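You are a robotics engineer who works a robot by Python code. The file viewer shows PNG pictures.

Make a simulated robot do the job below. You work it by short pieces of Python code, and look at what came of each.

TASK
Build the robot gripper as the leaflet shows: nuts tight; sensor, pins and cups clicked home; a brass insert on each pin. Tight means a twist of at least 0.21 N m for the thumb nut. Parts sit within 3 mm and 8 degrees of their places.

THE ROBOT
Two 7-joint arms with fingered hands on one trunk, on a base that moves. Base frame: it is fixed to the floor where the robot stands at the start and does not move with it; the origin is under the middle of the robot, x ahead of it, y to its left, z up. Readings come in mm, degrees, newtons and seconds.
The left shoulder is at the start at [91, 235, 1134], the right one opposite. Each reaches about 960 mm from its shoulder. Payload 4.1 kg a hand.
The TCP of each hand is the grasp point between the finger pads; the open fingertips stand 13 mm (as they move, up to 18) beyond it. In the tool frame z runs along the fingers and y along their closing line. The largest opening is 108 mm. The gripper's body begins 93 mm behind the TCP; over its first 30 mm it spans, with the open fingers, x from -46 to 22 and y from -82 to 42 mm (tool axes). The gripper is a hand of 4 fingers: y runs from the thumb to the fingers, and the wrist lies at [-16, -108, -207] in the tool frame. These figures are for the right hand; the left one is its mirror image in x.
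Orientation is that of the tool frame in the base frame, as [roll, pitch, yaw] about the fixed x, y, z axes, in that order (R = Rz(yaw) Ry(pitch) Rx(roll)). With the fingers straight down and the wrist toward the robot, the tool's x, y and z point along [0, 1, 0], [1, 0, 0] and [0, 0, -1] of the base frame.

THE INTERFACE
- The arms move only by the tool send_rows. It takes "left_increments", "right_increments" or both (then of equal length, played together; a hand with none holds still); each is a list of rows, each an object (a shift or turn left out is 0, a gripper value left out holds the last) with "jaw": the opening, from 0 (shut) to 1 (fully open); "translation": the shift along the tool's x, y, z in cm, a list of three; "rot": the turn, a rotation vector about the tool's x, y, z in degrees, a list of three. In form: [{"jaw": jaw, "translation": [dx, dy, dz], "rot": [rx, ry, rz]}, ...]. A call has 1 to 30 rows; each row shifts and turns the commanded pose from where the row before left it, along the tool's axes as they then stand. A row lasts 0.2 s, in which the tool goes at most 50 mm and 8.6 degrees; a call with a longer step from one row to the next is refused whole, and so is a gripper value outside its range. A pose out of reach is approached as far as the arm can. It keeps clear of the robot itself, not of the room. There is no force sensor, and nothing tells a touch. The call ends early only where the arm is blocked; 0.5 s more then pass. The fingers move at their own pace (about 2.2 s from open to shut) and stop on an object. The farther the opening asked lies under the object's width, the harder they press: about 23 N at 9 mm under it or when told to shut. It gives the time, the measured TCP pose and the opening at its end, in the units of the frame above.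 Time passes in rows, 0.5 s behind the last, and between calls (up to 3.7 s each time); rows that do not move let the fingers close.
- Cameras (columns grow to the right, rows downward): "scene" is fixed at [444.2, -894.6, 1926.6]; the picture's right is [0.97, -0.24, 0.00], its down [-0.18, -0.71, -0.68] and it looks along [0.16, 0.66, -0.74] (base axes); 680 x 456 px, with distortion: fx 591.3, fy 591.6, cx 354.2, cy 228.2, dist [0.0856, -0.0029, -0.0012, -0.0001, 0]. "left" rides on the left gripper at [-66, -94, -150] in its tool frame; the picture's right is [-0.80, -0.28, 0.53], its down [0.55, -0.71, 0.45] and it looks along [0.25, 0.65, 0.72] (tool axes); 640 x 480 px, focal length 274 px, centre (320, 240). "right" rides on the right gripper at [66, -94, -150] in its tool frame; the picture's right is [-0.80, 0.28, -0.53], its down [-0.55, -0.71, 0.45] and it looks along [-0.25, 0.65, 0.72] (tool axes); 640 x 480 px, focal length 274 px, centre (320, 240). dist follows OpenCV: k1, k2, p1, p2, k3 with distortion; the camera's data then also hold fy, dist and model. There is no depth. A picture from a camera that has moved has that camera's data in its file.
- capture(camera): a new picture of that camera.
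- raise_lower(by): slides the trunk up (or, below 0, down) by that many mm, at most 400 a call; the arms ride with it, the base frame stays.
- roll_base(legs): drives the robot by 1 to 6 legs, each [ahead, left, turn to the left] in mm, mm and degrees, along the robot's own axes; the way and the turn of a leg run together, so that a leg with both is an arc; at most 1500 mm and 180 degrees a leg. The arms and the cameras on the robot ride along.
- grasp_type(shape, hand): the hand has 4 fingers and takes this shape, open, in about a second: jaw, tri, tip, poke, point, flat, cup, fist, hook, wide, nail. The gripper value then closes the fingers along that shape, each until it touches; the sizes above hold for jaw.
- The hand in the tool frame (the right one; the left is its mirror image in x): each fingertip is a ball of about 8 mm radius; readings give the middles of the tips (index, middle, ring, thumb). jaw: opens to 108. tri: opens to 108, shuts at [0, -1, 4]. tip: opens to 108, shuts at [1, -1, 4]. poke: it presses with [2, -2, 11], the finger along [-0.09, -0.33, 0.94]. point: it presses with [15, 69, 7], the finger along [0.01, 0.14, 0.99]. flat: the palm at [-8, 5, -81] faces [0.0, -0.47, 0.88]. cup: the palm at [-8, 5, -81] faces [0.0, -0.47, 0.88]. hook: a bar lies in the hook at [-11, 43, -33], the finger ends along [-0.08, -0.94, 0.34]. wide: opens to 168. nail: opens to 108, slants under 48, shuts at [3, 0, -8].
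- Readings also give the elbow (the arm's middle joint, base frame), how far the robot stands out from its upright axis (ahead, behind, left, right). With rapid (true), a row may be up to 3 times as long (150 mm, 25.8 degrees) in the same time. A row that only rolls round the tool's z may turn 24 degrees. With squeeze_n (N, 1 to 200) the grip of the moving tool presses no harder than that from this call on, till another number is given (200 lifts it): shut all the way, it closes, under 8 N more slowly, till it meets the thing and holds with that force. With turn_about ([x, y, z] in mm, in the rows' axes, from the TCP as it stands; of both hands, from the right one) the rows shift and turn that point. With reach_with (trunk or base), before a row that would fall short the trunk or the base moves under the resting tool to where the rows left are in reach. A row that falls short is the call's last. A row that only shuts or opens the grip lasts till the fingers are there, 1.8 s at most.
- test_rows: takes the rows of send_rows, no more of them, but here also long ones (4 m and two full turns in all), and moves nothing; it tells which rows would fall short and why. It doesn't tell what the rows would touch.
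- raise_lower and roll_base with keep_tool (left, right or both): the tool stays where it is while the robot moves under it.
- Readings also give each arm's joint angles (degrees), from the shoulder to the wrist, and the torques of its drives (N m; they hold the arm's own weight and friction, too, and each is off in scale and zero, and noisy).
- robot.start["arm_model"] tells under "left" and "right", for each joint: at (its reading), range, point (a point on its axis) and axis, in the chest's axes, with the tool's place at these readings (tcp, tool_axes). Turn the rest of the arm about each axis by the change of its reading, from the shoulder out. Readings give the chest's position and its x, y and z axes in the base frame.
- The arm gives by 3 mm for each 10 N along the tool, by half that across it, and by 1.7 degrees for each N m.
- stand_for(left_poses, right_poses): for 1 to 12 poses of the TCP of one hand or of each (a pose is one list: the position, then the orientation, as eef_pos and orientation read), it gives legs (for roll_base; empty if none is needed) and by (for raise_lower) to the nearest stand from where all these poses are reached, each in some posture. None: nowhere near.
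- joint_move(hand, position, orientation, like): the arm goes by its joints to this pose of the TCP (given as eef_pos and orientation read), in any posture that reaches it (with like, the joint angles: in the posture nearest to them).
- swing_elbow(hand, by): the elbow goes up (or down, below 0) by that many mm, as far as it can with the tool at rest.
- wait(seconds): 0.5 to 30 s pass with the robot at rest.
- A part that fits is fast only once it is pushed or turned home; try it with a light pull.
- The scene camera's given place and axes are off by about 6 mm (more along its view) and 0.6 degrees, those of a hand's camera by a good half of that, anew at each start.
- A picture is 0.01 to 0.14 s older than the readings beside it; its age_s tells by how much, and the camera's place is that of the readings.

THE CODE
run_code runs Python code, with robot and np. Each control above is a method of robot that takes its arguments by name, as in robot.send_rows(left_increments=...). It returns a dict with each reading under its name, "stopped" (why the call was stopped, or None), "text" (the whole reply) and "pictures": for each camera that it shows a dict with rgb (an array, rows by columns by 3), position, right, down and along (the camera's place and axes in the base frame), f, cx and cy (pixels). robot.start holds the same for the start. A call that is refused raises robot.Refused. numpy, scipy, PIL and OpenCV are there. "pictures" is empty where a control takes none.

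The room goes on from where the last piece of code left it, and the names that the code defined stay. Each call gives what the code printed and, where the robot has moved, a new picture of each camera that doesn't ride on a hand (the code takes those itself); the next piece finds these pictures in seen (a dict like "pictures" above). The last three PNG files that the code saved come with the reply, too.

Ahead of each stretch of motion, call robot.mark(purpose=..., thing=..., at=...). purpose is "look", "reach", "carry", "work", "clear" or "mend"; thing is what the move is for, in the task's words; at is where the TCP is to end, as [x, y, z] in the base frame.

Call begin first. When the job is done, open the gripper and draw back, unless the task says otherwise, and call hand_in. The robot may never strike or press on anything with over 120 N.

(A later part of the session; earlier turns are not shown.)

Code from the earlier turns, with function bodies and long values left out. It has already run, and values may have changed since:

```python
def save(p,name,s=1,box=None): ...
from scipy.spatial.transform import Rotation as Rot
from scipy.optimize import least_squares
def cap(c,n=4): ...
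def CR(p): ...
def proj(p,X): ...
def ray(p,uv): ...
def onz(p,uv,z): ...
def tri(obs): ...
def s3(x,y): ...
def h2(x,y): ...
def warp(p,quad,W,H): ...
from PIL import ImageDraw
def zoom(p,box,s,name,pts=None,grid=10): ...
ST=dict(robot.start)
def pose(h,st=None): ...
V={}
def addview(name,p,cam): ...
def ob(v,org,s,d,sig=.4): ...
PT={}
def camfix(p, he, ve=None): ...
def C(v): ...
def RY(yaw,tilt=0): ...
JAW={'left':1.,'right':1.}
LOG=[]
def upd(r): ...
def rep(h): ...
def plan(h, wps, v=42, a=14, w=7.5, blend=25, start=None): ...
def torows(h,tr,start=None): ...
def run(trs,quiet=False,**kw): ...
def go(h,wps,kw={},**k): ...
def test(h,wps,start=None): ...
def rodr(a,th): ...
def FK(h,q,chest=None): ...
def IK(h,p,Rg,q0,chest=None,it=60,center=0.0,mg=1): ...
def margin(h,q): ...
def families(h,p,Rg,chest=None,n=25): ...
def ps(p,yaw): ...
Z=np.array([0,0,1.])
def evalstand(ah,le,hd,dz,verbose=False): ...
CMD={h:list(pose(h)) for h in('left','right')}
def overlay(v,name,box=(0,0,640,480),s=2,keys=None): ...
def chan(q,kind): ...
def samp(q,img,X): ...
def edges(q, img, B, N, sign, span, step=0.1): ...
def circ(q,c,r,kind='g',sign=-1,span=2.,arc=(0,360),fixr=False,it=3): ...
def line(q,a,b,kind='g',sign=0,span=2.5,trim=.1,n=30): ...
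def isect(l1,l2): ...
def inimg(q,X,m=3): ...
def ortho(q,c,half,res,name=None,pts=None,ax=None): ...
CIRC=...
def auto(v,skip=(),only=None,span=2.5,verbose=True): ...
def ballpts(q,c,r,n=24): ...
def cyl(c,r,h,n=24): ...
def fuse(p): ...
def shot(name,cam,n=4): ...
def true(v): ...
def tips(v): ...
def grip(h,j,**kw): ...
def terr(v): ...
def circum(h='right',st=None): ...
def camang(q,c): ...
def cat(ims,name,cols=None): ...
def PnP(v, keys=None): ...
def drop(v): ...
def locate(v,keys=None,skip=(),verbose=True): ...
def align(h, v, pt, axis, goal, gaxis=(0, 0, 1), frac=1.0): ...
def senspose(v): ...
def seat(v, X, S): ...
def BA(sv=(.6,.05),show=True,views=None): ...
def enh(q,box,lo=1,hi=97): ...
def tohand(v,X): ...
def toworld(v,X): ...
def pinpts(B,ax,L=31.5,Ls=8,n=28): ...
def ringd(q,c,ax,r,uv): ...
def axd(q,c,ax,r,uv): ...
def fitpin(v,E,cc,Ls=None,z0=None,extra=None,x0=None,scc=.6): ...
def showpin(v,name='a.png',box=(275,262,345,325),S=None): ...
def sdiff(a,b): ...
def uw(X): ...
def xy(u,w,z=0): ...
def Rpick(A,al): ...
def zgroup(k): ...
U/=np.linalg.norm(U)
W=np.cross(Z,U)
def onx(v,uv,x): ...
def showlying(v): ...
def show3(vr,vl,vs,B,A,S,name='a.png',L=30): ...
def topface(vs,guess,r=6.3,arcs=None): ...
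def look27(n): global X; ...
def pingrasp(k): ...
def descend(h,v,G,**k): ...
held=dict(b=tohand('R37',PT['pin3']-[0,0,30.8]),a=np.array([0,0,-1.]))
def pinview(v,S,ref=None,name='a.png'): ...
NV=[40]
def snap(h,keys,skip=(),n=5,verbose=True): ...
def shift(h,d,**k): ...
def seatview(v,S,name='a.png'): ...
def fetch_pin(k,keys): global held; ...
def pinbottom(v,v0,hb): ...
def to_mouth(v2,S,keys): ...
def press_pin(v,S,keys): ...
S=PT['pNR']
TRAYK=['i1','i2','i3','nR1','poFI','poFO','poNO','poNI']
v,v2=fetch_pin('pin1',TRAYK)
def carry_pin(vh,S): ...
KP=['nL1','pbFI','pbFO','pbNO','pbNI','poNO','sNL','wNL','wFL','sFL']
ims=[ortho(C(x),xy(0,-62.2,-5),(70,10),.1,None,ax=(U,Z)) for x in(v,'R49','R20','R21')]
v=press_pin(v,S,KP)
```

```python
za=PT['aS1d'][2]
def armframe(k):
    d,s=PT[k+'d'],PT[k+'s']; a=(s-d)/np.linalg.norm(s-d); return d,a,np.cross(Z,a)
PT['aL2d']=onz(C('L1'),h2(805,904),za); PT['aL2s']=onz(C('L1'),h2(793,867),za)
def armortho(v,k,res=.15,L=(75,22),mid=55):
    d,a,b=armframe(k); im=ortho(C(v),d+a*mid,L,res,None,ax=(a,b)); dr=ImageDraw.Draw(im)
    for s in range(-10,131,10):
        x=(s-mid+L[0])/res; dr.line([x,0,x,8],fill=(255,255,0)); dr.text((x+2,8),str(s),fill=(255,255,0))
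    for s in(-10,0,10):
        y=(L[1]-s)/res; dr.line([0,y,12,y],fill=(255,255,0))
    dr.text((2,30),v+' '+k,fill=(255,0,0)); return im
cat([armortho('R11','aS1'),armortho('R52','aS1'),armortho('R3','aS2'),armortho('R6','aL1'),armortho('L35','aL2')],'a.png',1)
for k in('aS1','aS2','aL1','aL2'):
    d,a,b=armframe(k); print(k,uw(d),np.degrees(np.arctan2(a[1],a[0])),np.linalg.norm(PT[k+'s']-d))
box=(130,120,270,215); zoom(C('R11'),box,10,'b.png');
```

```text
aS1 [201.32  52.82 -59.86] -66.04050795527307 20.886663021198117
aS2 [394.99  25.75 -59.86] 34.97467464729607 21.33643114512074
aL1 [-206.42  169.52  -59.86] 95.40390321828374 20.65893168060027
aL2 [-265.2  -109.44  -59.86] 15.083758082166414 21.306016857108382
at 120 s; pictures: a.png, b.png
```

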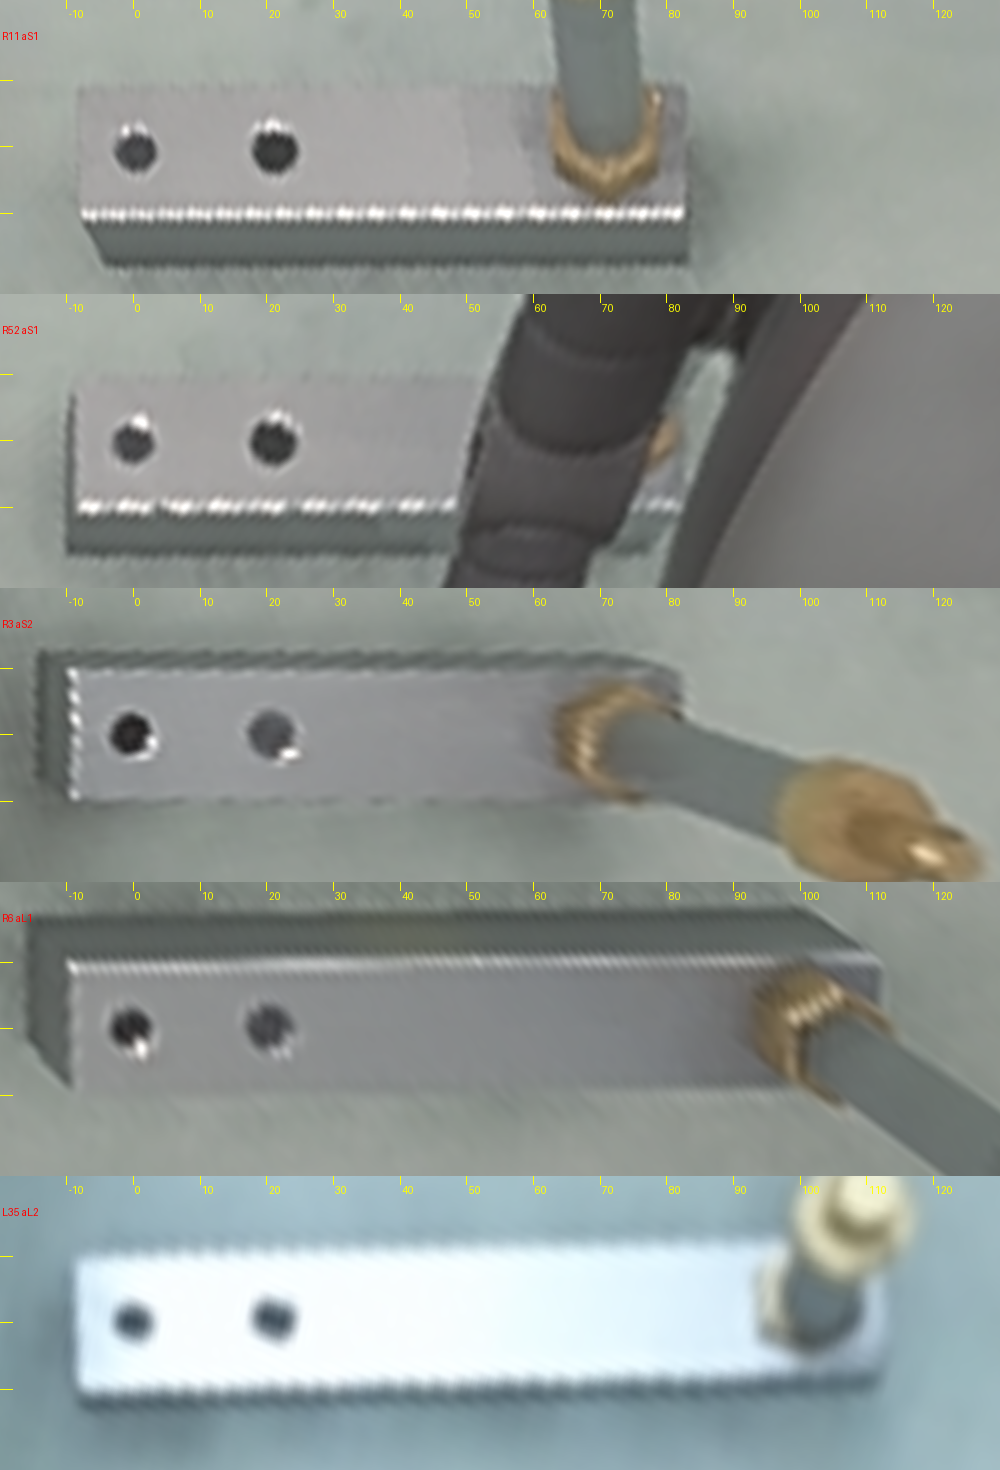

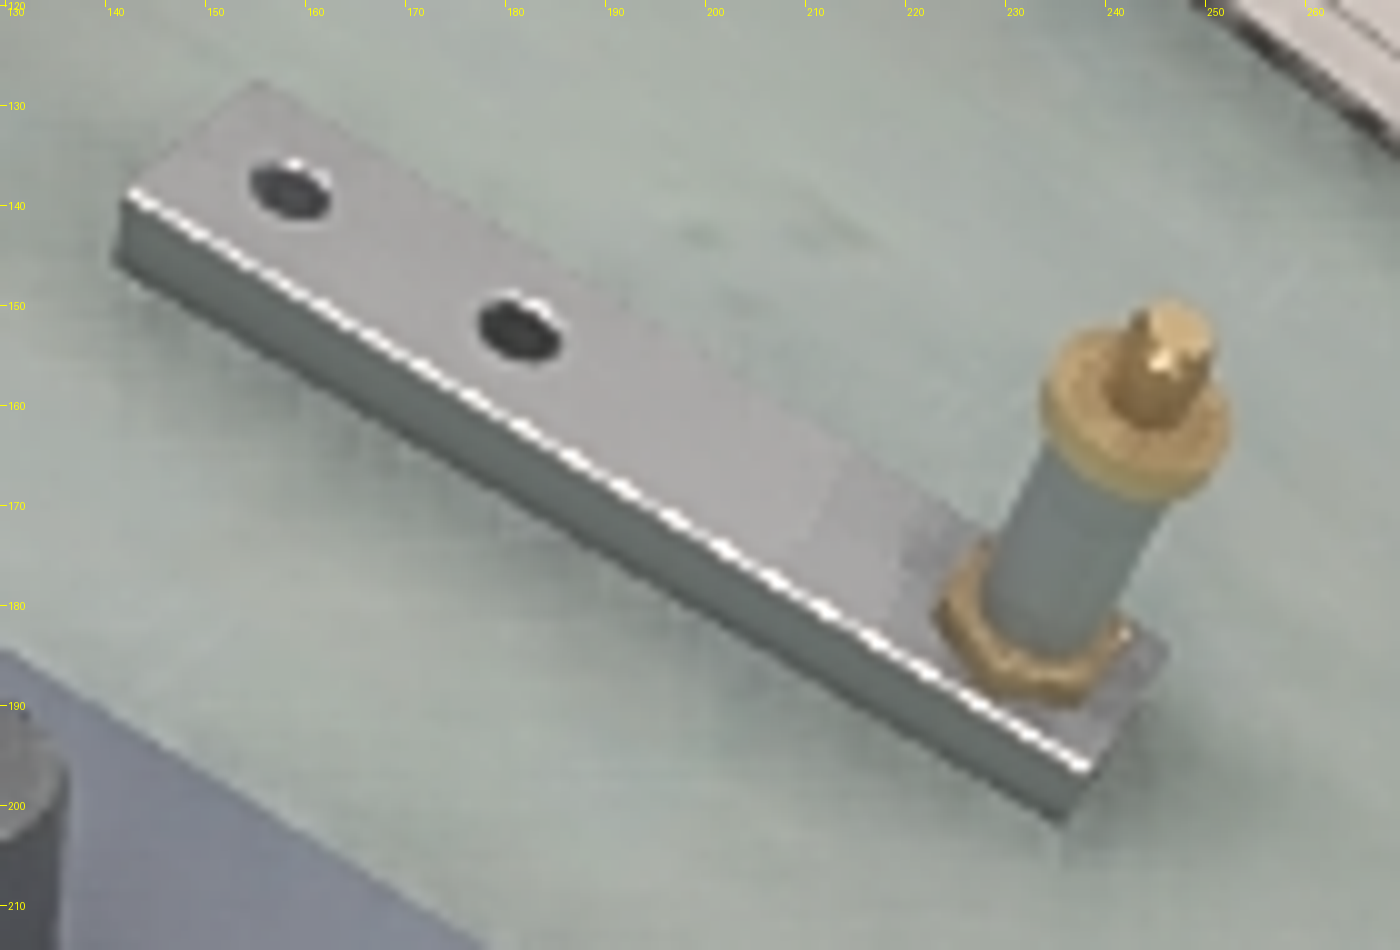

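```python
ZT=za-8
def armgrasp(k,s,h,tilt=-2.):
    d,a,b=armframe(k); yaw=np.degrees(np.arctan2(a[1],a[0]))+(180 if h=='right' else 0); Rg=RY(yaw,tilt)
    return np.r_[(d+a*s)[:2],ZT+7.8]-Rg@[0,-.5,3.4],Rg
robot.mark(purpose='clear',thing='pin',at=(CMD['right'][0]+[0,0,55]).round().tolist())
grip('right',.28)
GL,RL=armgrasp('aL1',52,'left'); GR,RR_=armgrasp('aS1',29,'right')
robot.mark(purpose='reach',thing='long arm',at=GL.round().tolist())
upd(robot.grasp_type(shape='tri',hand='left')); JAW['left']=1.
c=CMD['right'][0]
trR=plan('right',[(c+[0,0,65],),(np.r_[GR[:2],950],RR_)],blend=25)
trL=plan('left',[(GL+[0,0,130],RL,.4),(GL+[0,0,42],RL,.34)],blend=50)
print(robot.test_rows(left_increments=torows('left',trL))['text'][:300])
run({'left':trL,'right':trR}); print(ST['left_fingertips'],ST['left_joint angles'])
shot('L60','left',6); shot('R60','right',6); shot('S60','scene',8); NV[0]=61
overlay('L60','a.png'); overlay('R60','b.png');
```

```text
grip 29.8 [[0.0, 23.2, 4.5], [-8.8, -5.2, -52.2], [-26.9, -8.2, -59.9], [-1.0, -24.3, 2.0]]
every row is in reach
left fingertips at the last pose, as now bent (base frame): [[739.0, 357.0, 854.0], [738.0, 377.0, 854.0], [664.0, 387.0, 912.0], [616.0, 363.0, 851.0]]
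left t 126.2 pos [677.2 362.  855.2] ori [178.0, 0.1, 95.3] w 35.2 err [-1.53  2.13 -0.22] [-0.1  -0.01 -0.1 ]
right t 126.2 pos [ 726.4 -142.6  949.4] ori [178.1, 0.2, 114.1] w 29.5 err [ 0.97 -1.27 -0.6 ] [-0.22  0.01  0.14]
[[-9.0, 25.5, 4.8], [9.6, 25.6, 3.8], [27.3, -8.2, -59.8], [0.8, -27.1, 2.5]] [55.1, 50.2, -49.8, 90.4, 51.6, -61.7, 34.6]
at 126 s; pictures: scene, a.png, b.png
```

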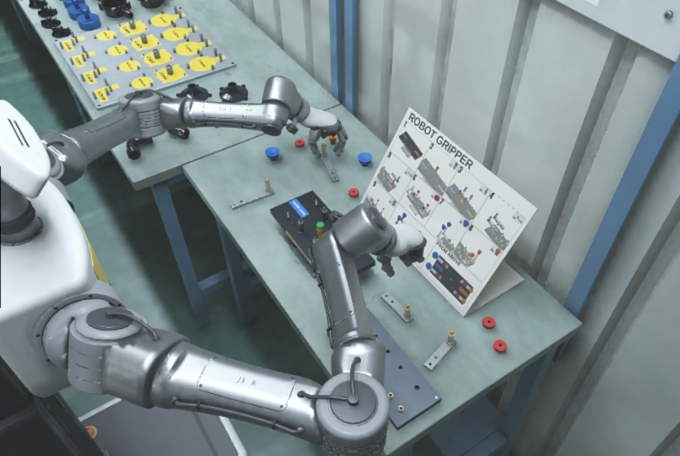

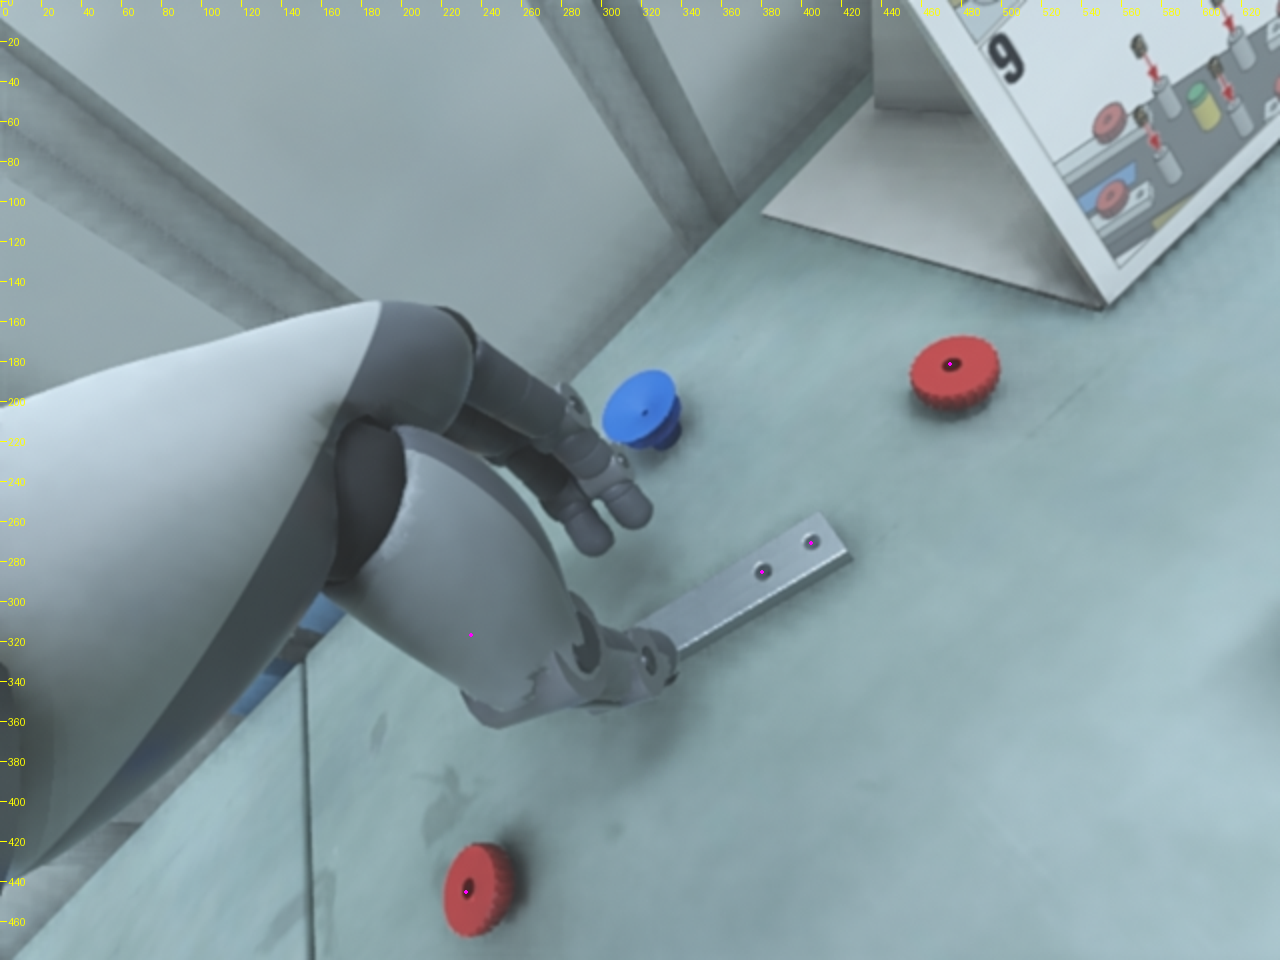

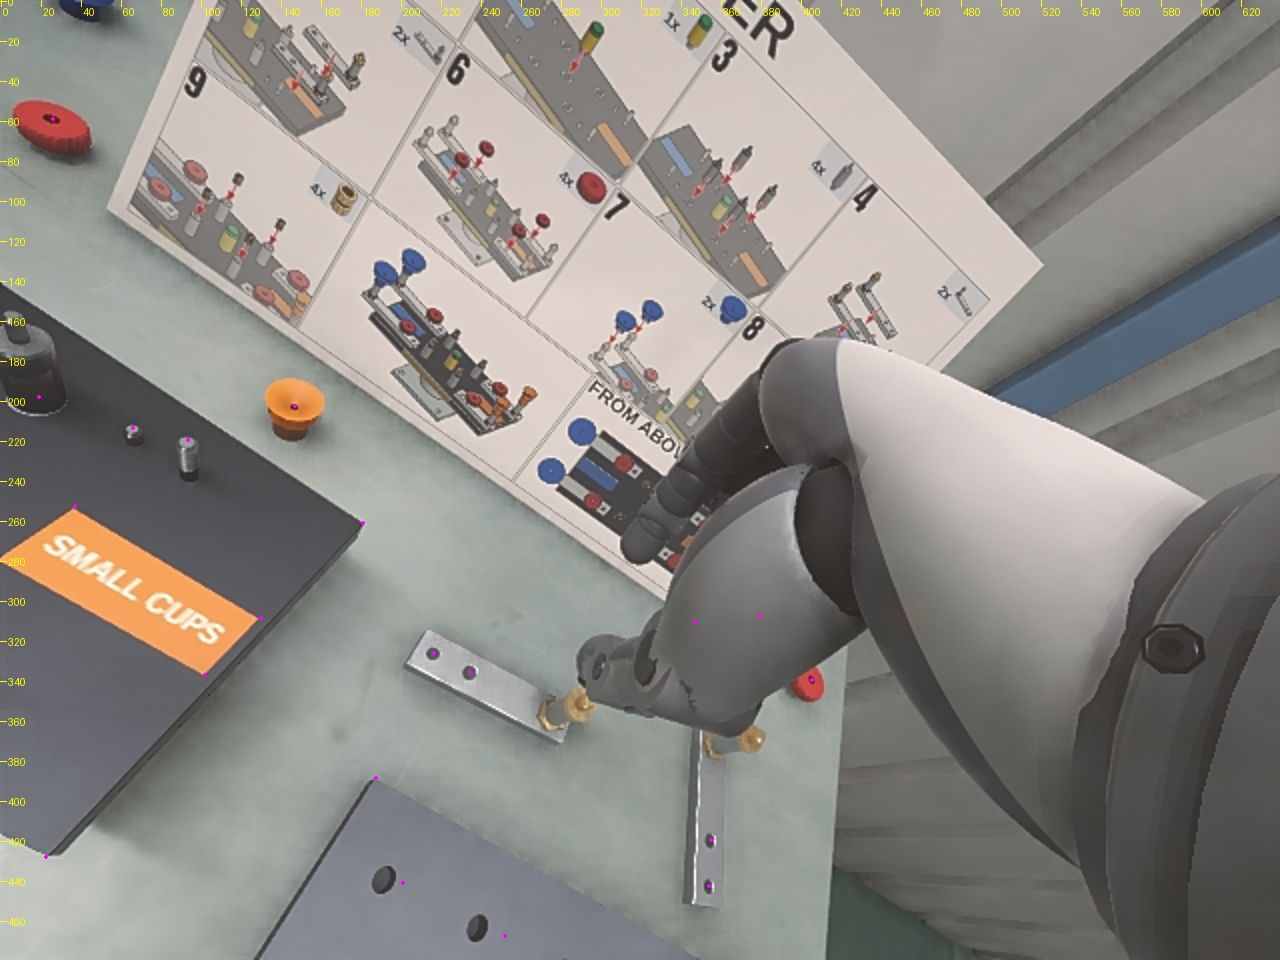

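```python
for k in('aS1','aS2','aL1','aL2'): CIRC[k+'d']=(3.1,'g',1); CIRC[k+'s']=(3.45,'g',1)
auto('L60',only=['nL1','nL2','aL1d','aL1s'])
for x in('R6','R16','R49'): auto(x,only=['aL1d','aL1s'])
for x in('L1','L6','L17'): auto(x,only=['aL2d','aL2s'])
auto('R18',only=['aL2d','aL2s'])
auto('R60',only=['aS1d','aS1s','aS2d','aS2s','nL1','poFI','poFO','poNO','wFR'])
for x in('R2','R3','R4','R11','R17'): auto(x,only=['aS1d','aS1s','aS2d','aS2s'] if x in('R2',) else ['aS2d','aS2s'] if x in('R3','R4') else ['aS1d','aS1s'])
USE=['L0','R0','S0','L1','R1','R2','S2','R3','R4','R6','L6','R11','R12','R16','R17','L17','R18','R20','R25','L25','R35','R39','R44','R49','R52','R57','L60','R60']
BA(views=USE); print(terr('L60'))
za=PT['aS1d'][2]; ZT=za-8
cat([armortho('L60','aL1'),armortho('R60','aS1')],'a.png',1)
```

```text
L60 nL1 r2.8 d[-0.6 -0.3]; nL2 r2.8 d[ 0.7 -1.3]; aL1d r2.9 d[-0.2 -0.6]; aL1s r3.3 d[-0.4 -0.3]
R6 aL1d r2.9 d[-0.  -0.4]; aL1s r3.2 d[-0.2 -0.5]
R16 aL1d r2.9 d[-0.1 -0.3]; aL1s r3.2 d[-0.4 -0.3]
R49 aL1d r2.8 d[-0.3 -0.3]; aL1s r3.2 d[-0.4  0.2]
L1 aL2d r2.5 d[-0.1 -0.1]; aL2s r3.0 d[-0.4  0.5]
L6 aL2d r2.7 d[0.  0.2]; aL2s r3.0 d[-0.4  0.7]
L17 aL2d r2.6 d[ 0.1 -0. ]; aL2s r3.0 d[-0.3  0.2]
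R18 aL2d r3.0 d[ 0.7 -0.5]; aL2s r3.3 d[-0.  -0.2]
R60 nL1 r3.0 d[-0.7 -0.3]; wFR r1.6 d[-0.5 -0.4]; aS1d r3.2 d[-0.7 -0.1]; aS1s r3.5 d[-0.6 -0.1]; aS2d r2.9 d[-0.6  0.5]; aS2s r3.3 d[-0.7  0.2]; poFI d[-0.6 -0.6]; poFO d[-0.7  0.1]; poNO d[-0.2  0.2]
R2 aS1d r3.1 d[-0.3 -0.6]; aS1s r3.3 d[-0.3 -0.5]; aS2d r2.9 d[-0.3 -0.2]; aS2s r3.6 d[-0.7 -0.5]
R3 aS2d r3.0 d[-0.4 -0.2]; aS2s r3.4 d[-0.6 -0.3]
R4 aS2d r2.9 d[-0.4 -0.4]; aS2s r3.4 d[-0.7 -0.5]
R11 aS1d r3.0 d[-0.7 -0.8]; aS1s r3.3 d[-0.6 -0.7]
R17 aS1d r2.9 d[-0.5 -0.2]; aS1s r3.3 d[-0.4 -0.4]
left [-1.   -1.49  8.9   0.31 -0.06 -0.07] sd [0.57 0.57 0.71 0.06 0.07 0.06]
right [-2.69  1.75 -4.48  0.27  0.15 -0.02] sd [0.27 0.3  0.53 0.04 0.04 0.04]
scene [ 0.07  4.5  -2.93 -0.22  0.15  0.49] sd [2.51 1.54 2.42 0.1  0.1  0.08]
S0 None [('tC', [-0.0, -1.0])]; R39 [-0.04 -0.14 -1.32  0.01 -0.01  0.01] []; 
{'arm': 809.6, 'bc': 824.2, 'dot': 816.5, 'dowel': 877.9, 'ins': 828.2, 'lfBR': 804.9, 'nut': 815.9, 'oc': 821.9, 'pin': 846.6, 'plate': 870.1, 'sens': 848.7, 'stud': 893.7, 'tS': 815.3, 'tray': 815.1}
[-1.65  2.14  1.52]
at 126 s; pictures: a.png
```

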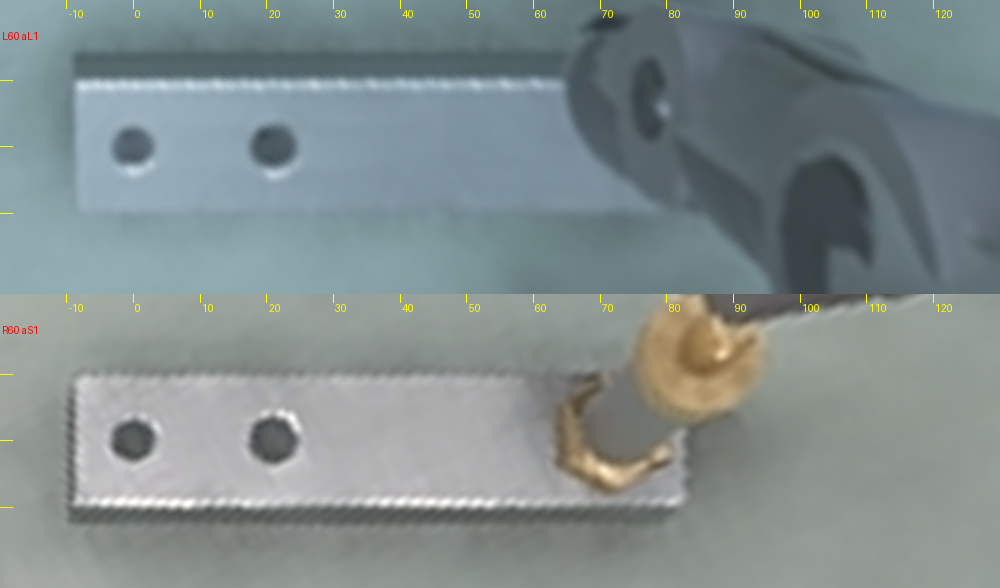

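```python
for x,k in(('L60','aL1'),('R11','aS1'),('R6','aL1'),('R52','aS1')):
    d,a,b=armframe(k); q=C(x); sg=np.sign((q['position']-d)@b); dist=abs((q['position']-d)@b)-10; H=q['position'][2]-za
    g=8.*dist/(H+8); l=line(q,d+a*5+sg*b*(10+g),d+a*42+sg*b*(10+g),span=2.); off=abs(((l[0]+l[1])/2-d)@b)-10
    l2=line(q,d+a*5-sg*b*10,d+a*42-sg*b*10,span=2.)
    print(x,k,'thick',round(off*H/(dist-off),2),'far edge',None if l2 is None else round(((l2[0]+l2[1])/2-d)@b,2))
d,a,b=armframe('aS1'); P_=d+a*71
def heighton(v,uv,P_):
    q=C(v); dd=ray(q,uv); s=((P_-q['position'])[:2]@dd[:2])/(dd[:2]@dd[:2]); return q['position']+s*dd-P_
print('collar',heighton('R11',(243.2,159.2),P_),'barb',heighton('R11',(247.3,152.8),P_))
print(tri([(C('R11'),(247.3,152.8)),(C('R2'),(166.2,180.2)),(C('R17'),(269.3,244.3))])[0]-P_)
```

```text
L60 aL1 thick 9.11 far edge -9.43
R11 aS1 thick 9.26 far edge 10.15
R6 aL1 thick 9.2 far edge -10.2
R52 aS1 thick 9.11 far edge 10.53
collar [-0.26  0.45 35.15] barb [ 0.06 -0.1  43.86]
[-0.06 -0.01 43.74]
at 126 s; pictures: none, as the robot has not moved
```

```python
ZT=za-8.7
GL,RL=armgrasp('aL1',52,'left')
descend('left','L60',GL); print(ST['left_fingertips'],ST['left_joint torques'],LOG[-2]['left_joint torques'])
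v=snap('left',['nL1','nL2','aL1d','aL1s'])
d,a,b=armframe('aL1'); T=tips(v); print(np.c_[(T-d)@a,(T-d)@b,T[:,2]-ZT])
def barpts(d,a,L=112,up=Z):
    b=np.cross(up,a); th=np.linspace(0,2*np.pi,14,endpoint=False); ring=np.cos(th)[:,None]*a+np.sin(th)[:,None]*b
    return np.r_[d+3.1*ring,d+21*a+3.45*ring,[d+s*a+sg*10*b for s in np.arange(-9,L,6) for sg in(1,-1)]]
box=(250,200,450,360); q=C(v); zoom(q,box,6,'a.png',proj(q,np.r_[barpts(d,a),np.concatenate([ballpts(q,T[i],7.6) for i in(0,1,3)])]));
```

```text
left t 127.5 pos [678.9 358.7 814.3] ori [178.1, 0.1, 95.3] w 35.3 err [-1.54  0.52  3.7 ] [-0.11  0.09 -0.1 ]
[[-9.0, 25.5, 4.8], [9.6, 25.6, 3.8], [27.3, -8.2, -59.8], [0.8, -27.1, 2.5]] [21.17, 9.0, 6.94, 2.21, -0.54, 0.33, 0.03] [23.98, 11.5, 9.67, 2.76, -1.23, 0.59, 0.04]
L61 located (4, 0.04) ['nL1', 'nL2', 'aL1d', 'aL1s'] true-cmd [-1.26  1.17  3.57] [-0.14 -0.05 -0.19]
[[ 41.69 -26.22   9.4 ]
 [ 60.29 -26.49  10.35]
 [ 78.56   9.35  72.66]
 [ 52.09  26.32   9.8 ]]
at 128 s; pictures: scene, a.png
```

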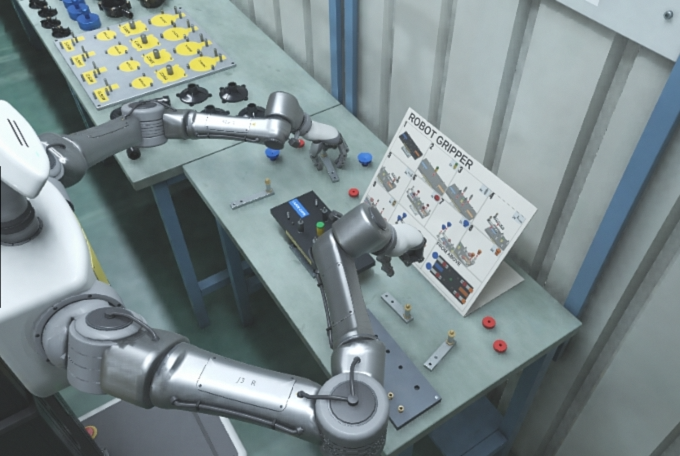

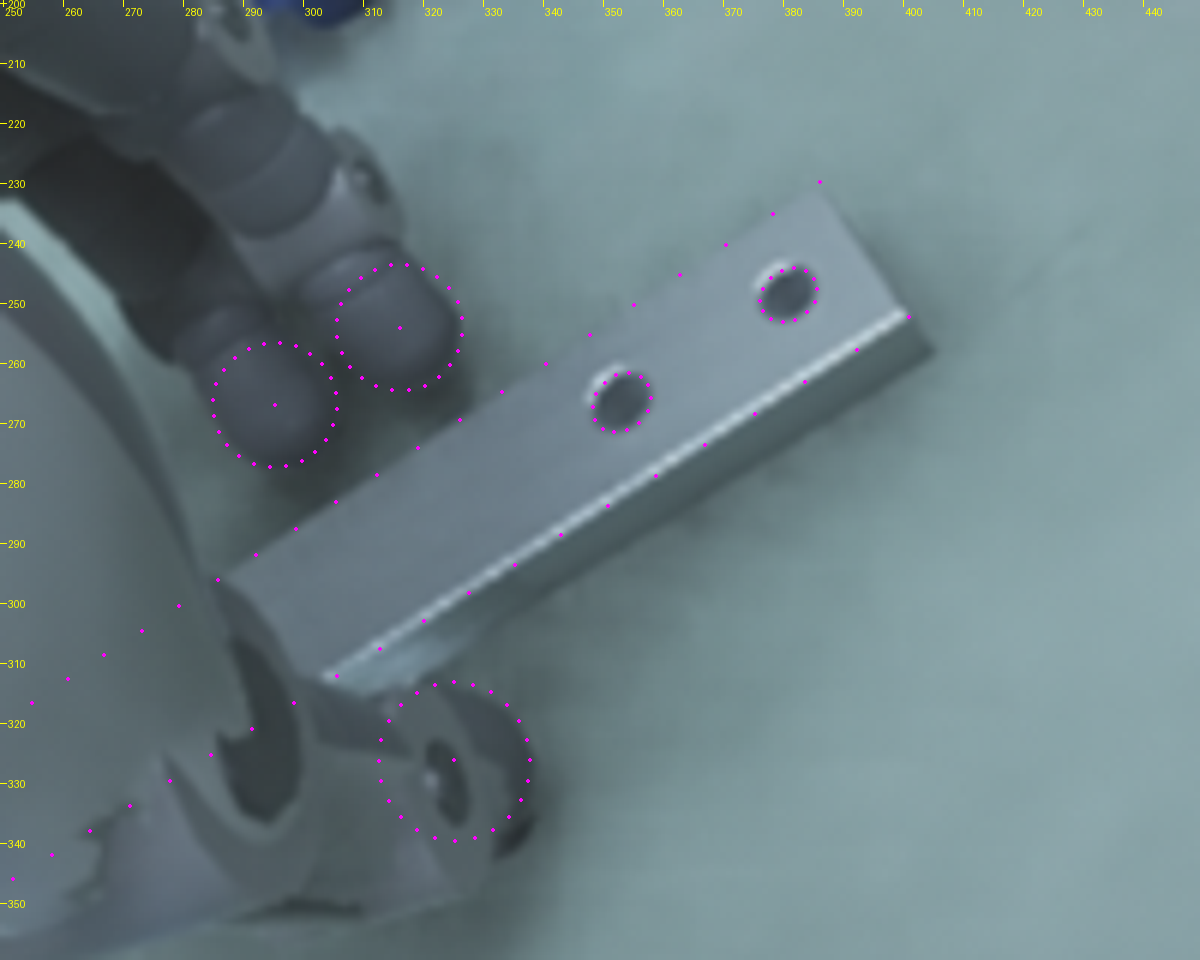

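```python
grip('left',0,squeeze_n=11); rep('left')
v1=snap('left',['nL1','nL2'])
def holes(v,d,a):
    q=C(v); f1=circ(q,d,3.0,'g',1,span=2.4); f2=circ(q,d+21*a,3.35,'g',1,span=2.4); return f1,f2
f1,f2=holes(v1,d,a); print(f1[0]-d,f2[0]-d-21*a,f1[1:],f2[1:])
bar=dict(d=tohand(v1,f1[0]),s=tohand(v1,f2[0]),up=Z@true(v1)[1]); print(bar)
robot.mark(purpose='carry',thing='long arm',at=xy(-116,40,12).round().tolist())
go('left',[(CMD['left'][0]+[0,0,18],)],v=7,a=6); print(ST['left_fingertips'],ST['left_joint torques'])
v2=snap('left',['nL1','nL2'])
def showbar(vs,name='a.png',L=112,box=(250,200,430,350),s=4):
    ims=[]
    for x in vs:
        q=C(x); D=toworld(x,bar['d']); A=toworld(x,bar['s'])-D; A/=np.linalg.norm(A); ims.append(zoom(q,box,s,None,proj(q,barpts(D,A,L,true(x)[1]@bar['up']))))
    cat(ims,name)
showbar([v1,v2]); shot('S62','scene',8); zoom(C('S62'),(290,110,370,200),10,'b.png');
```

```text
grip 8.3 [[-9.4, 11.0, 5.4], [9.9, 12.6, 4.0], [26.7, -8.0, -61.7], [1.3, -20.6, 4.1]]
left t 129.0 pos [678.7 359.8 814.8] ori [178.2, 0.1, 95.3] w 8.3 err [-1.74  1.62  4.2 ] [-0.12  0.19 -0.1 ]
L62 located (2, 0.0) ['nL1', 'nL2'] true-cmd [-1.57  1.02  4.15] [-0.11  0.11 -0.17]
[1.87 0.25 0.  ] [2.94 1.6  0.  ] (np.float64(4.708550702690479), 0.26198426873834313, np.float64(0.7291666666666666)) (np.float64(4.7702246037307185), 0.3131509894641007, np.float64(0.6875))
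{'d': array([-50.78,   1.93,   5.3 ]), 's': array([-28.54,   2.89,   5.3 ]), 'up': array([-0.  ,  0.03, -1.  ])}
left t 130.3 pos [676.9 359.1 829.1] ori [178.1, 0.1, 95.4] w 9.2 err [-3.54  0.92  0.5 ] [-0.11  0.09 -0.  ]
[[-9.4, 11.0, 5.4], [8.6, 12.6, 4.3], [26.5, -4.1, -70.4], [0.7, -19.0, 3.8]] [24.87, 10.21, 9.6, 2.66, -1.25, 0.75, 0.06]
L63 located (2, 0.01) ['nL1', 'nL2'] true-cmd [-1.7   0.91  0.52] [-0.14 -0.01 -0.09]
at 130 s; pictures: scene, a.png, b.png
```

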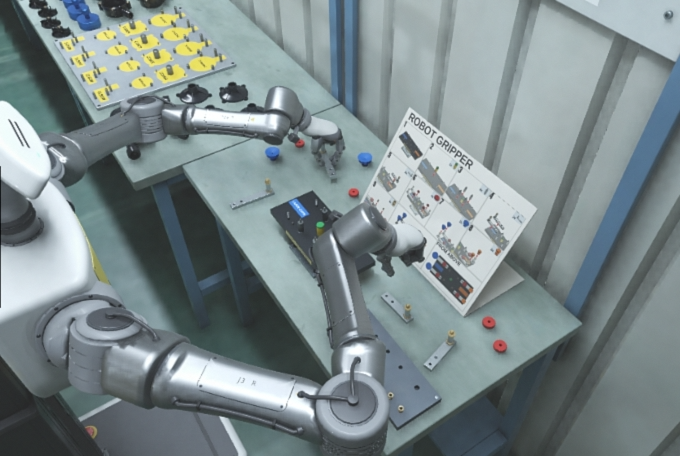

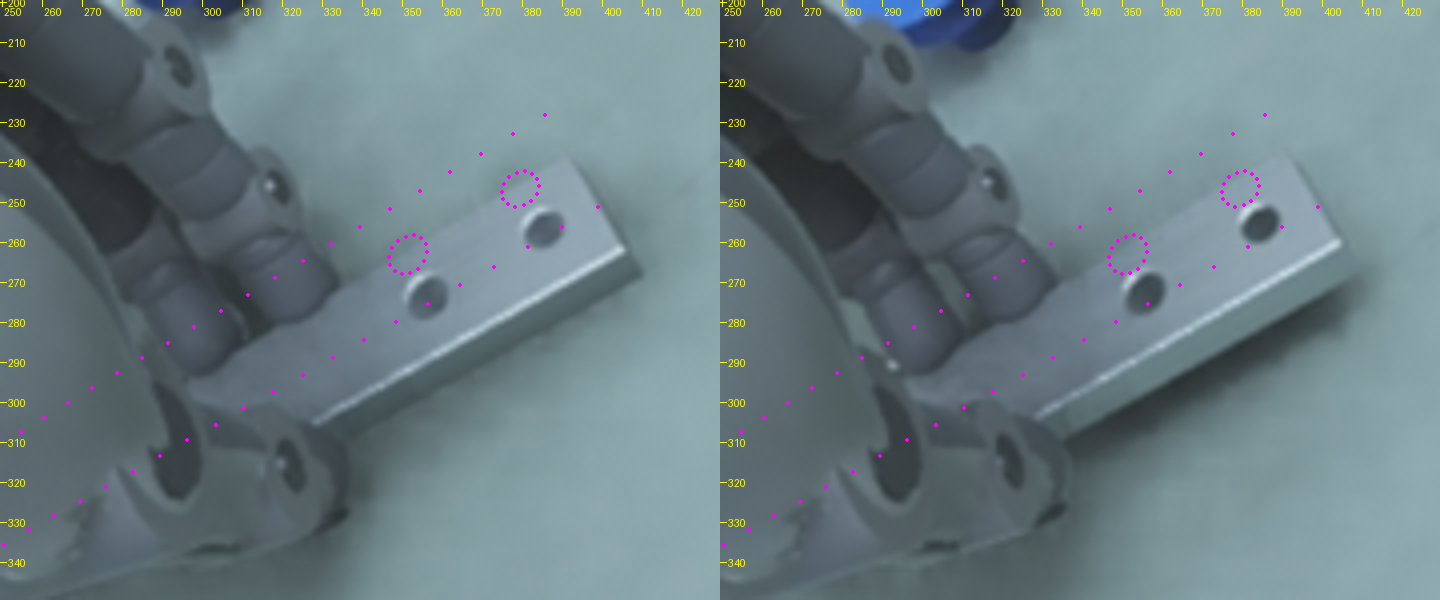

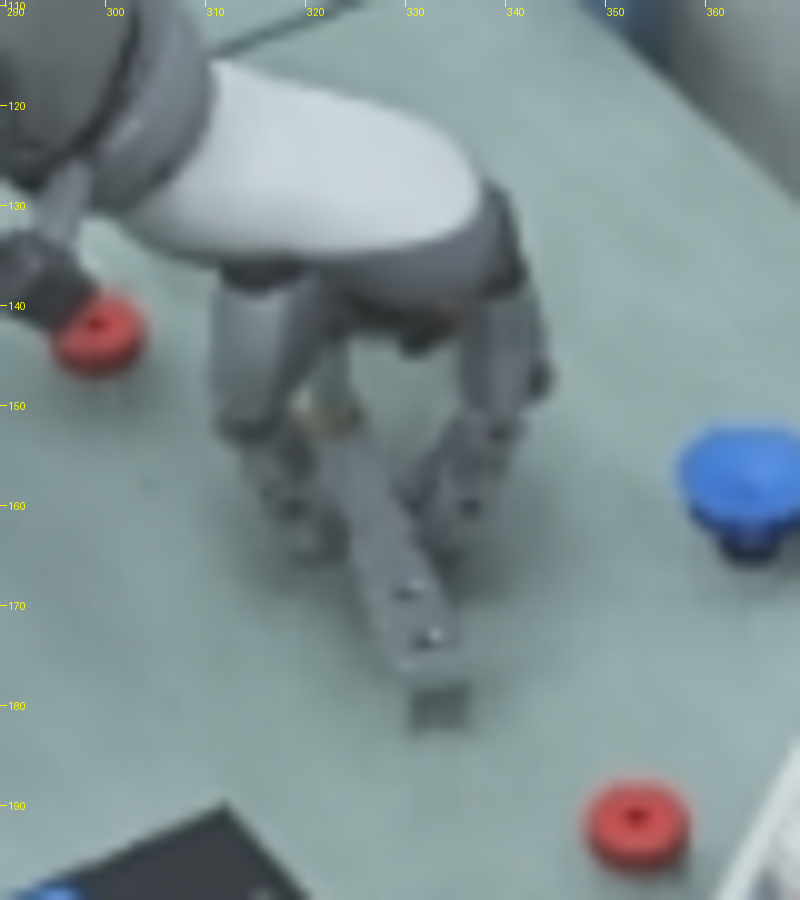

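```python
from scipy.ndimage import gaussian_filter
def darkest(q,c,half=9,sg=1.6):
    g=np.arange(-half,half+.01,.3); X=c+g[None,:,None]*U+g[:,None,None]*W; val,_=samp(q,chan(q,'g'),X)
    s=gaussian_filter(val,sg/.3)-gaussian_filter(val,2.5*sg/.3); i,j=np.unravel_index(s.argmin(),s.shape); return X[i,j]
def holes(v,d,a,half=8):
    q=C(v); out=[]
    for c,r in((d,3.0),(d+21*a,3.35)):
        f=circ(q,darkest(q,c,half),r,'g',1,span=1.6); out.append(f)
    return out
def barmeas(v,D,A,up,smax=38):
    # pixel measurements of holes and long edges near a guessed pose
    q=C(v); f1,f2=holes(v,D,A,4); B_=np.cross(up,A); sg=np.sign((q['position']-D)@B_); m=dict(d=proj(q,f1[0]),s=proj(q,f2[0]))
    D2=f1[0]; A2=(f2[0]-f1[0]); A2/=np.linalg.norm(A2); A2=A2+up*0
    for nm,off,dz in(('far',-sg*10,0),('bot',sg*10,-9)):
        l=line(q,D2-6*A2+off*B_+dz*up,D2+smax*A2+off*B_+dz*up,span=1.8,trim=0.02)
        if l is not None and l[2]<.15: m[nm]=proj(q,np.array(l[:2])); m[nm+'_o']=(off,dz)
    return m,(round(f1[2],2),round(f2[2],2))
def fitbar(v1,v2,d,a,smax=38,sz=.6,sp=1.5):
    f1,f2=holes(v1,d,a); D=f1[0]; A=f2[0]-D; Ls=np.linalg.norm(A); A/=Ls; print('moved on table',D-d,round(np.degrees(np.arcsin(np.cross(a,A)[2])),1),'spacing',round(Ls,2))
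    Rb=np.c_[A,np.cross(Z,A),Z]; m1,e1=barmeas(v1,D,A,Z,smax); q1=C(v1); mod={}
    for k in('d','s'): mod[k]=(onz(q1,m1[k],D[2])-D)@Rb
    for k in('far','bot'):
        if k in m1: mod[k]=np.array([(onz(q1,u,D[2]+m1[k+'_o'][1])-D)@Rb for u in m1[k]])
    t1,R1=true(v1); t2,R2=true(v2); Dh=(D-t1)@R1; Rh=R1.T@Rb; piv=-Dh@Rh; piv[2]=0
    m2,e2=barmeas(v2,t2+R2@Dh,R2@Rh[:,0],R2@Rh[:,2],smax); q2=C(v2)
    def tf(x,P_): return Dh+((P_-piv)@Rot.from_rotvec(np.radians(x[3:])).as_matrix().T+piv+x[:3])@Rh.T
    def f(x):
        r=[(proj(q2,t2+tf(x,mod[k])@R2.T)-m2[k])/.12 for k in('d','s')]
        for k in('far','bot'):
            if k in mod and k in m2:
                p=proj(q2,t2+tf(x,mod[k])@R2.T); e=m2[k][1]-m2[k][0]; n=np.array([-e[1],e[0]])/np.linalg.norm(e); r.append((p-m2[k][0])@n/.25)
        return np.r_[np.concatenate(r),x/[.7,1.5,sz,2.,sp,2.]]
    s=least_squares(f,np.zeros(6)); print('change in hand (along,across,up,roll,pitch,yaw)',s.x,'res',s.fun.round(1),list(mod),e1,e2)
    x=s.x; b=dict(d=tf(x,mod['d']),s=tf(x,mod['s'])); b['up']=Rh@Rot.from_rotvec(np.radians(x[3:])).as_matrix()[:,2]; return b
bar=fitbar(v1,v2,d,a); print(bar); showbar([v1,v2])
```

```text
moved on table [-7.01 -0.63  0.  ] -2.2 spacing 20.99
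change in hand (along,across,up,roll,pitch,yaw) [-0.   -0.55  0.16  0.75  0.67  0.02] res [ 0.3 -0.2 -0.1  0.6 -0.  -0.5  0.4  1.  -0.  -0.4  0.3  0.4  0.4  0. ] ['d', 's', 'far', 'bot'] (0.1, 0.12) (0.11, 0.16)
{'d': array([-50.87,  -6.4 ,   4.21]), 's': array([-29.89,  -5.82,   4.43]), 'up': array([ 0.01,  0.05, -1.  ])}
at 130 s; pictures: a.png
```

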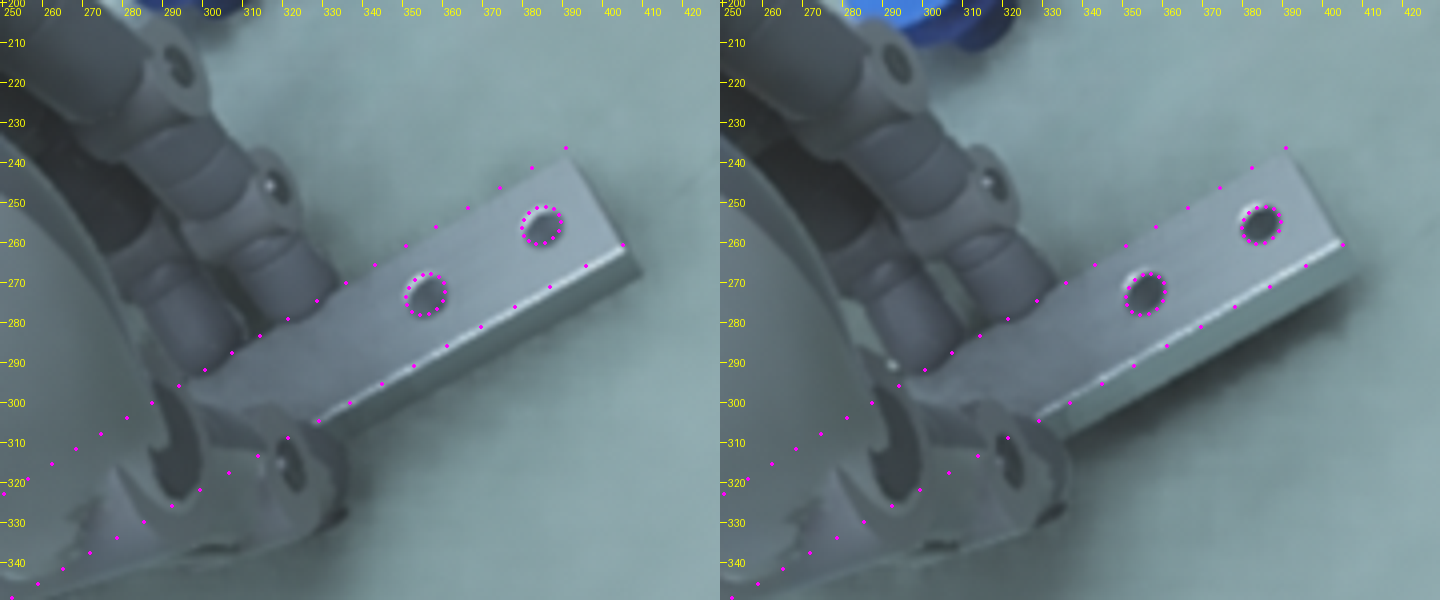

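```python
def barframe():
    a=bar['s']-bar['d']; a/=np.linalg.norm(a); up=bar['up']-a*(a@bar['up']); up/=np.linalg.norm(up); return np.c_[a,np.cross(up,a),up]
def seatxy(side): 
    su=-1 if side[1]=='L' else 1; sw=1 if side[0]=='F' else -1
    return xy(64*su,39.97*sw),xy(85*su,39.97*sw),U*su
def barcmd(h,v,side,height,gain=1.):
    d_,s_,a_=seatxy(side); Rg=np.c_[a_,np.cross(Z,a_),Z]@barframe().T; tg=s_+[0,0,height]-Rg@bar['s']
    t,Rt=true(v); c,Rc=V[v]['cmd']; e=Rot.from_matrix(Rg@Rt.T).as_rotvec(); dd=tg-t; dd[:2]*=gain
    return c+dd,Rot.from_rotvec(e*gain).as_matrix()@Rc
def barstat(v,side):
    d_,s_,a_=seatxy(side); up=true(v)[1]@bar['up']
    print('stud hole',uw(toworld(v,bar['s'])-9*up)-uw(s_),'dowel hole',uw(toworld(v,bar['d'])-9*up)-uw(d_),'tilt u,w',np.degrees([up@U,up@W]))
c,Rc=barcmd('left',v2,'FL',23.6+9+4); c0=CMD['left'][0]
tr=plan('left',[(c0+[0,0,60],),(np.r_[(c0*.5+c*.5)[:2],c[2]+22],Rc),(c+[0,0,22],),(c,)],blend=22,v=36,a=10)
print(len(tr),robot.test_rows(left_increments=torows('left',tr))['text'][:100])
run({'left':tr}); print(ST['left_fingertips'])
KPL=['pbFI','pbFO','pbNO','pbNI','sNL','wNL','poFI','poNI','poFO','poNO','pcFL']
v=snap('left',KPL); barstat(v,'FL'); overlay(v,'b.png'); showbar([v2,v])
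```

```text
12 every row is in reach
left fingertips at the last pose, as now bent (base frame): [[612.0, 175.0, 90
left t 133.2 pos [595.8 179.5 913.2] ori [177.8, -0.6, 111.7] w 9.1 err [-3.28  0.83  2.06] [-0.25  0.38 -0.02]
[[-9.4, 11.0, 5.4], [8.6, 12.6, 4.3], [26.5, -4.1, -70.4], [0.7, -19.0, 3.8]]
L64 located (6, 0.06) ['sNL', 'wNL', 'pbFI', 'pbFO', 'pbNO', 'pbNI'] true-cmd [-0.88  0.92  1.15] [-0.22  0.24  0.01]
stud hole [ 0.28  0.75 28.24] dowel hole [ 0.27  0.79 28.24] tilt u,w [0.02 0.31]
at 133 s; pictures: scene, b.png, a.png
```

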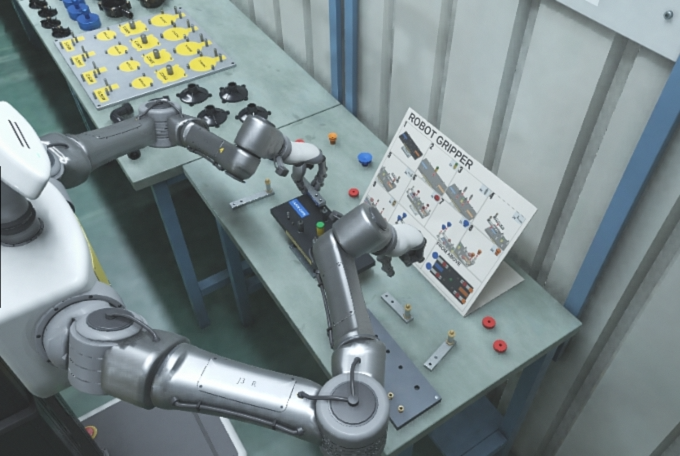

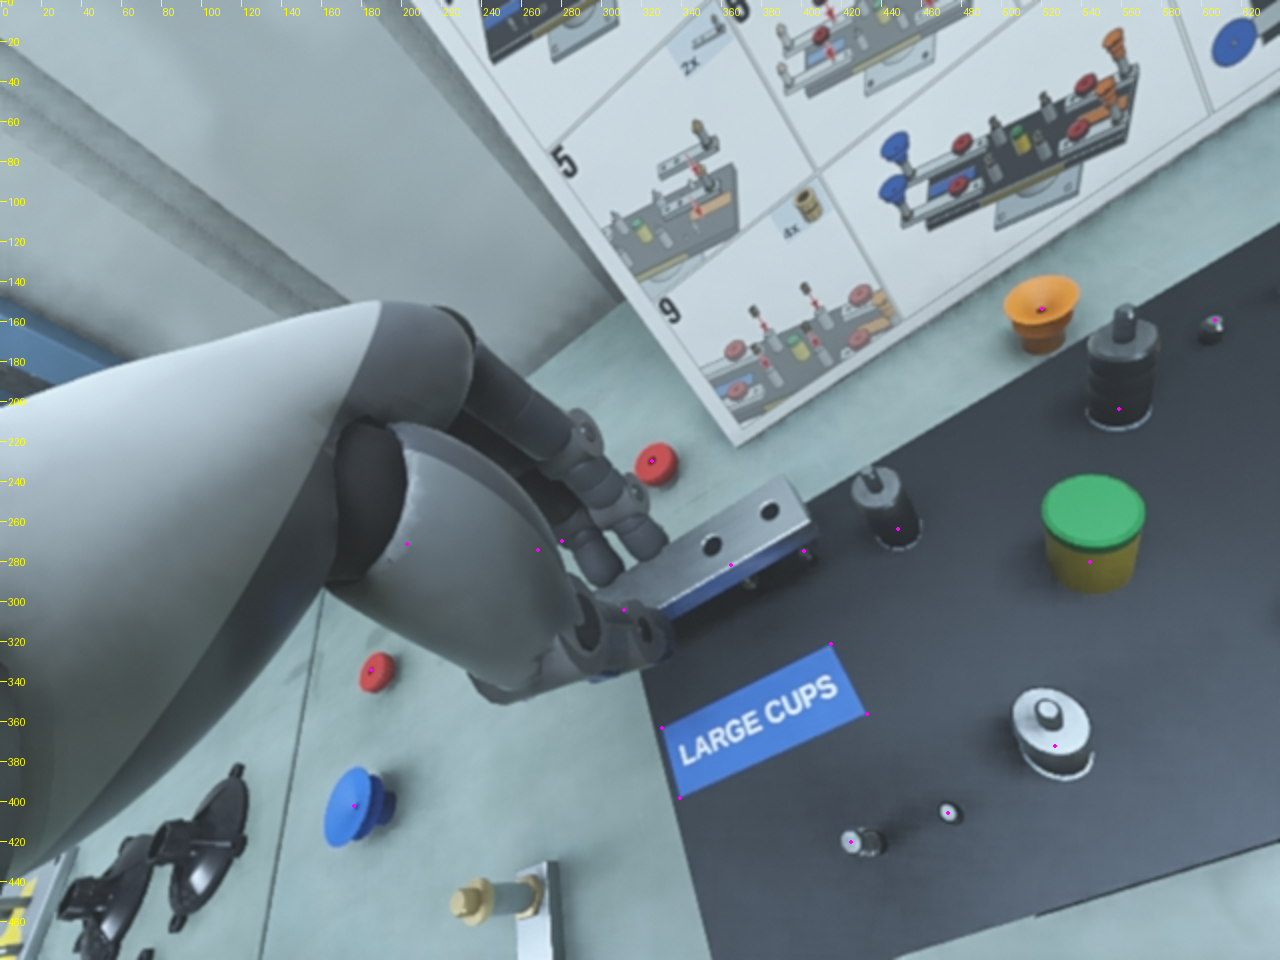

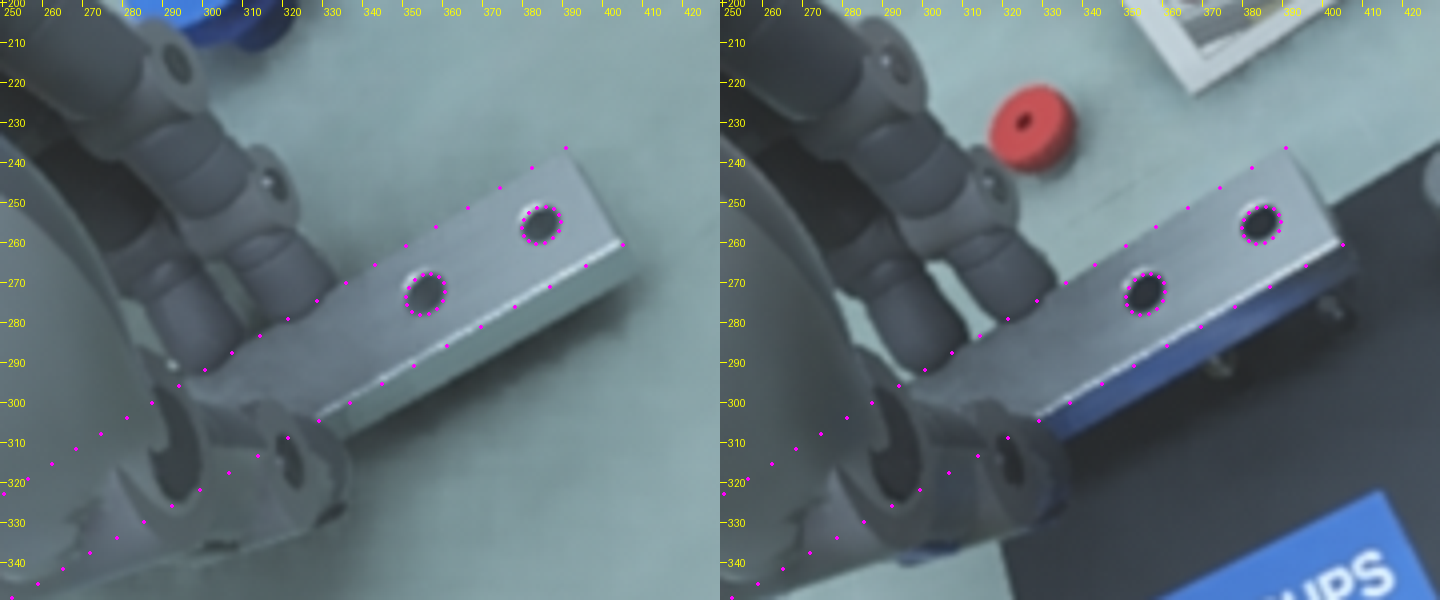

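```python
import inspect
h='left'
barstat(v,'FL')
p,R=barcmd(h,v,'FL',24.6+9,.8)
print(p-CMD[h][0], np.degrees(Rot.from_matrix(R@CMD[h][1].T).as_rotvec()))
```

```text
stud hole [ 0.28  0.75 28.24] dowel hole [ 0.27  0.79 28.24] tilt u,w [0.02 0.31]
[-0.66 -0.01 -3.63] [ 0.07 -0.23 -0.08]
at 133 s; pictures: none, as the robot has not moved
```

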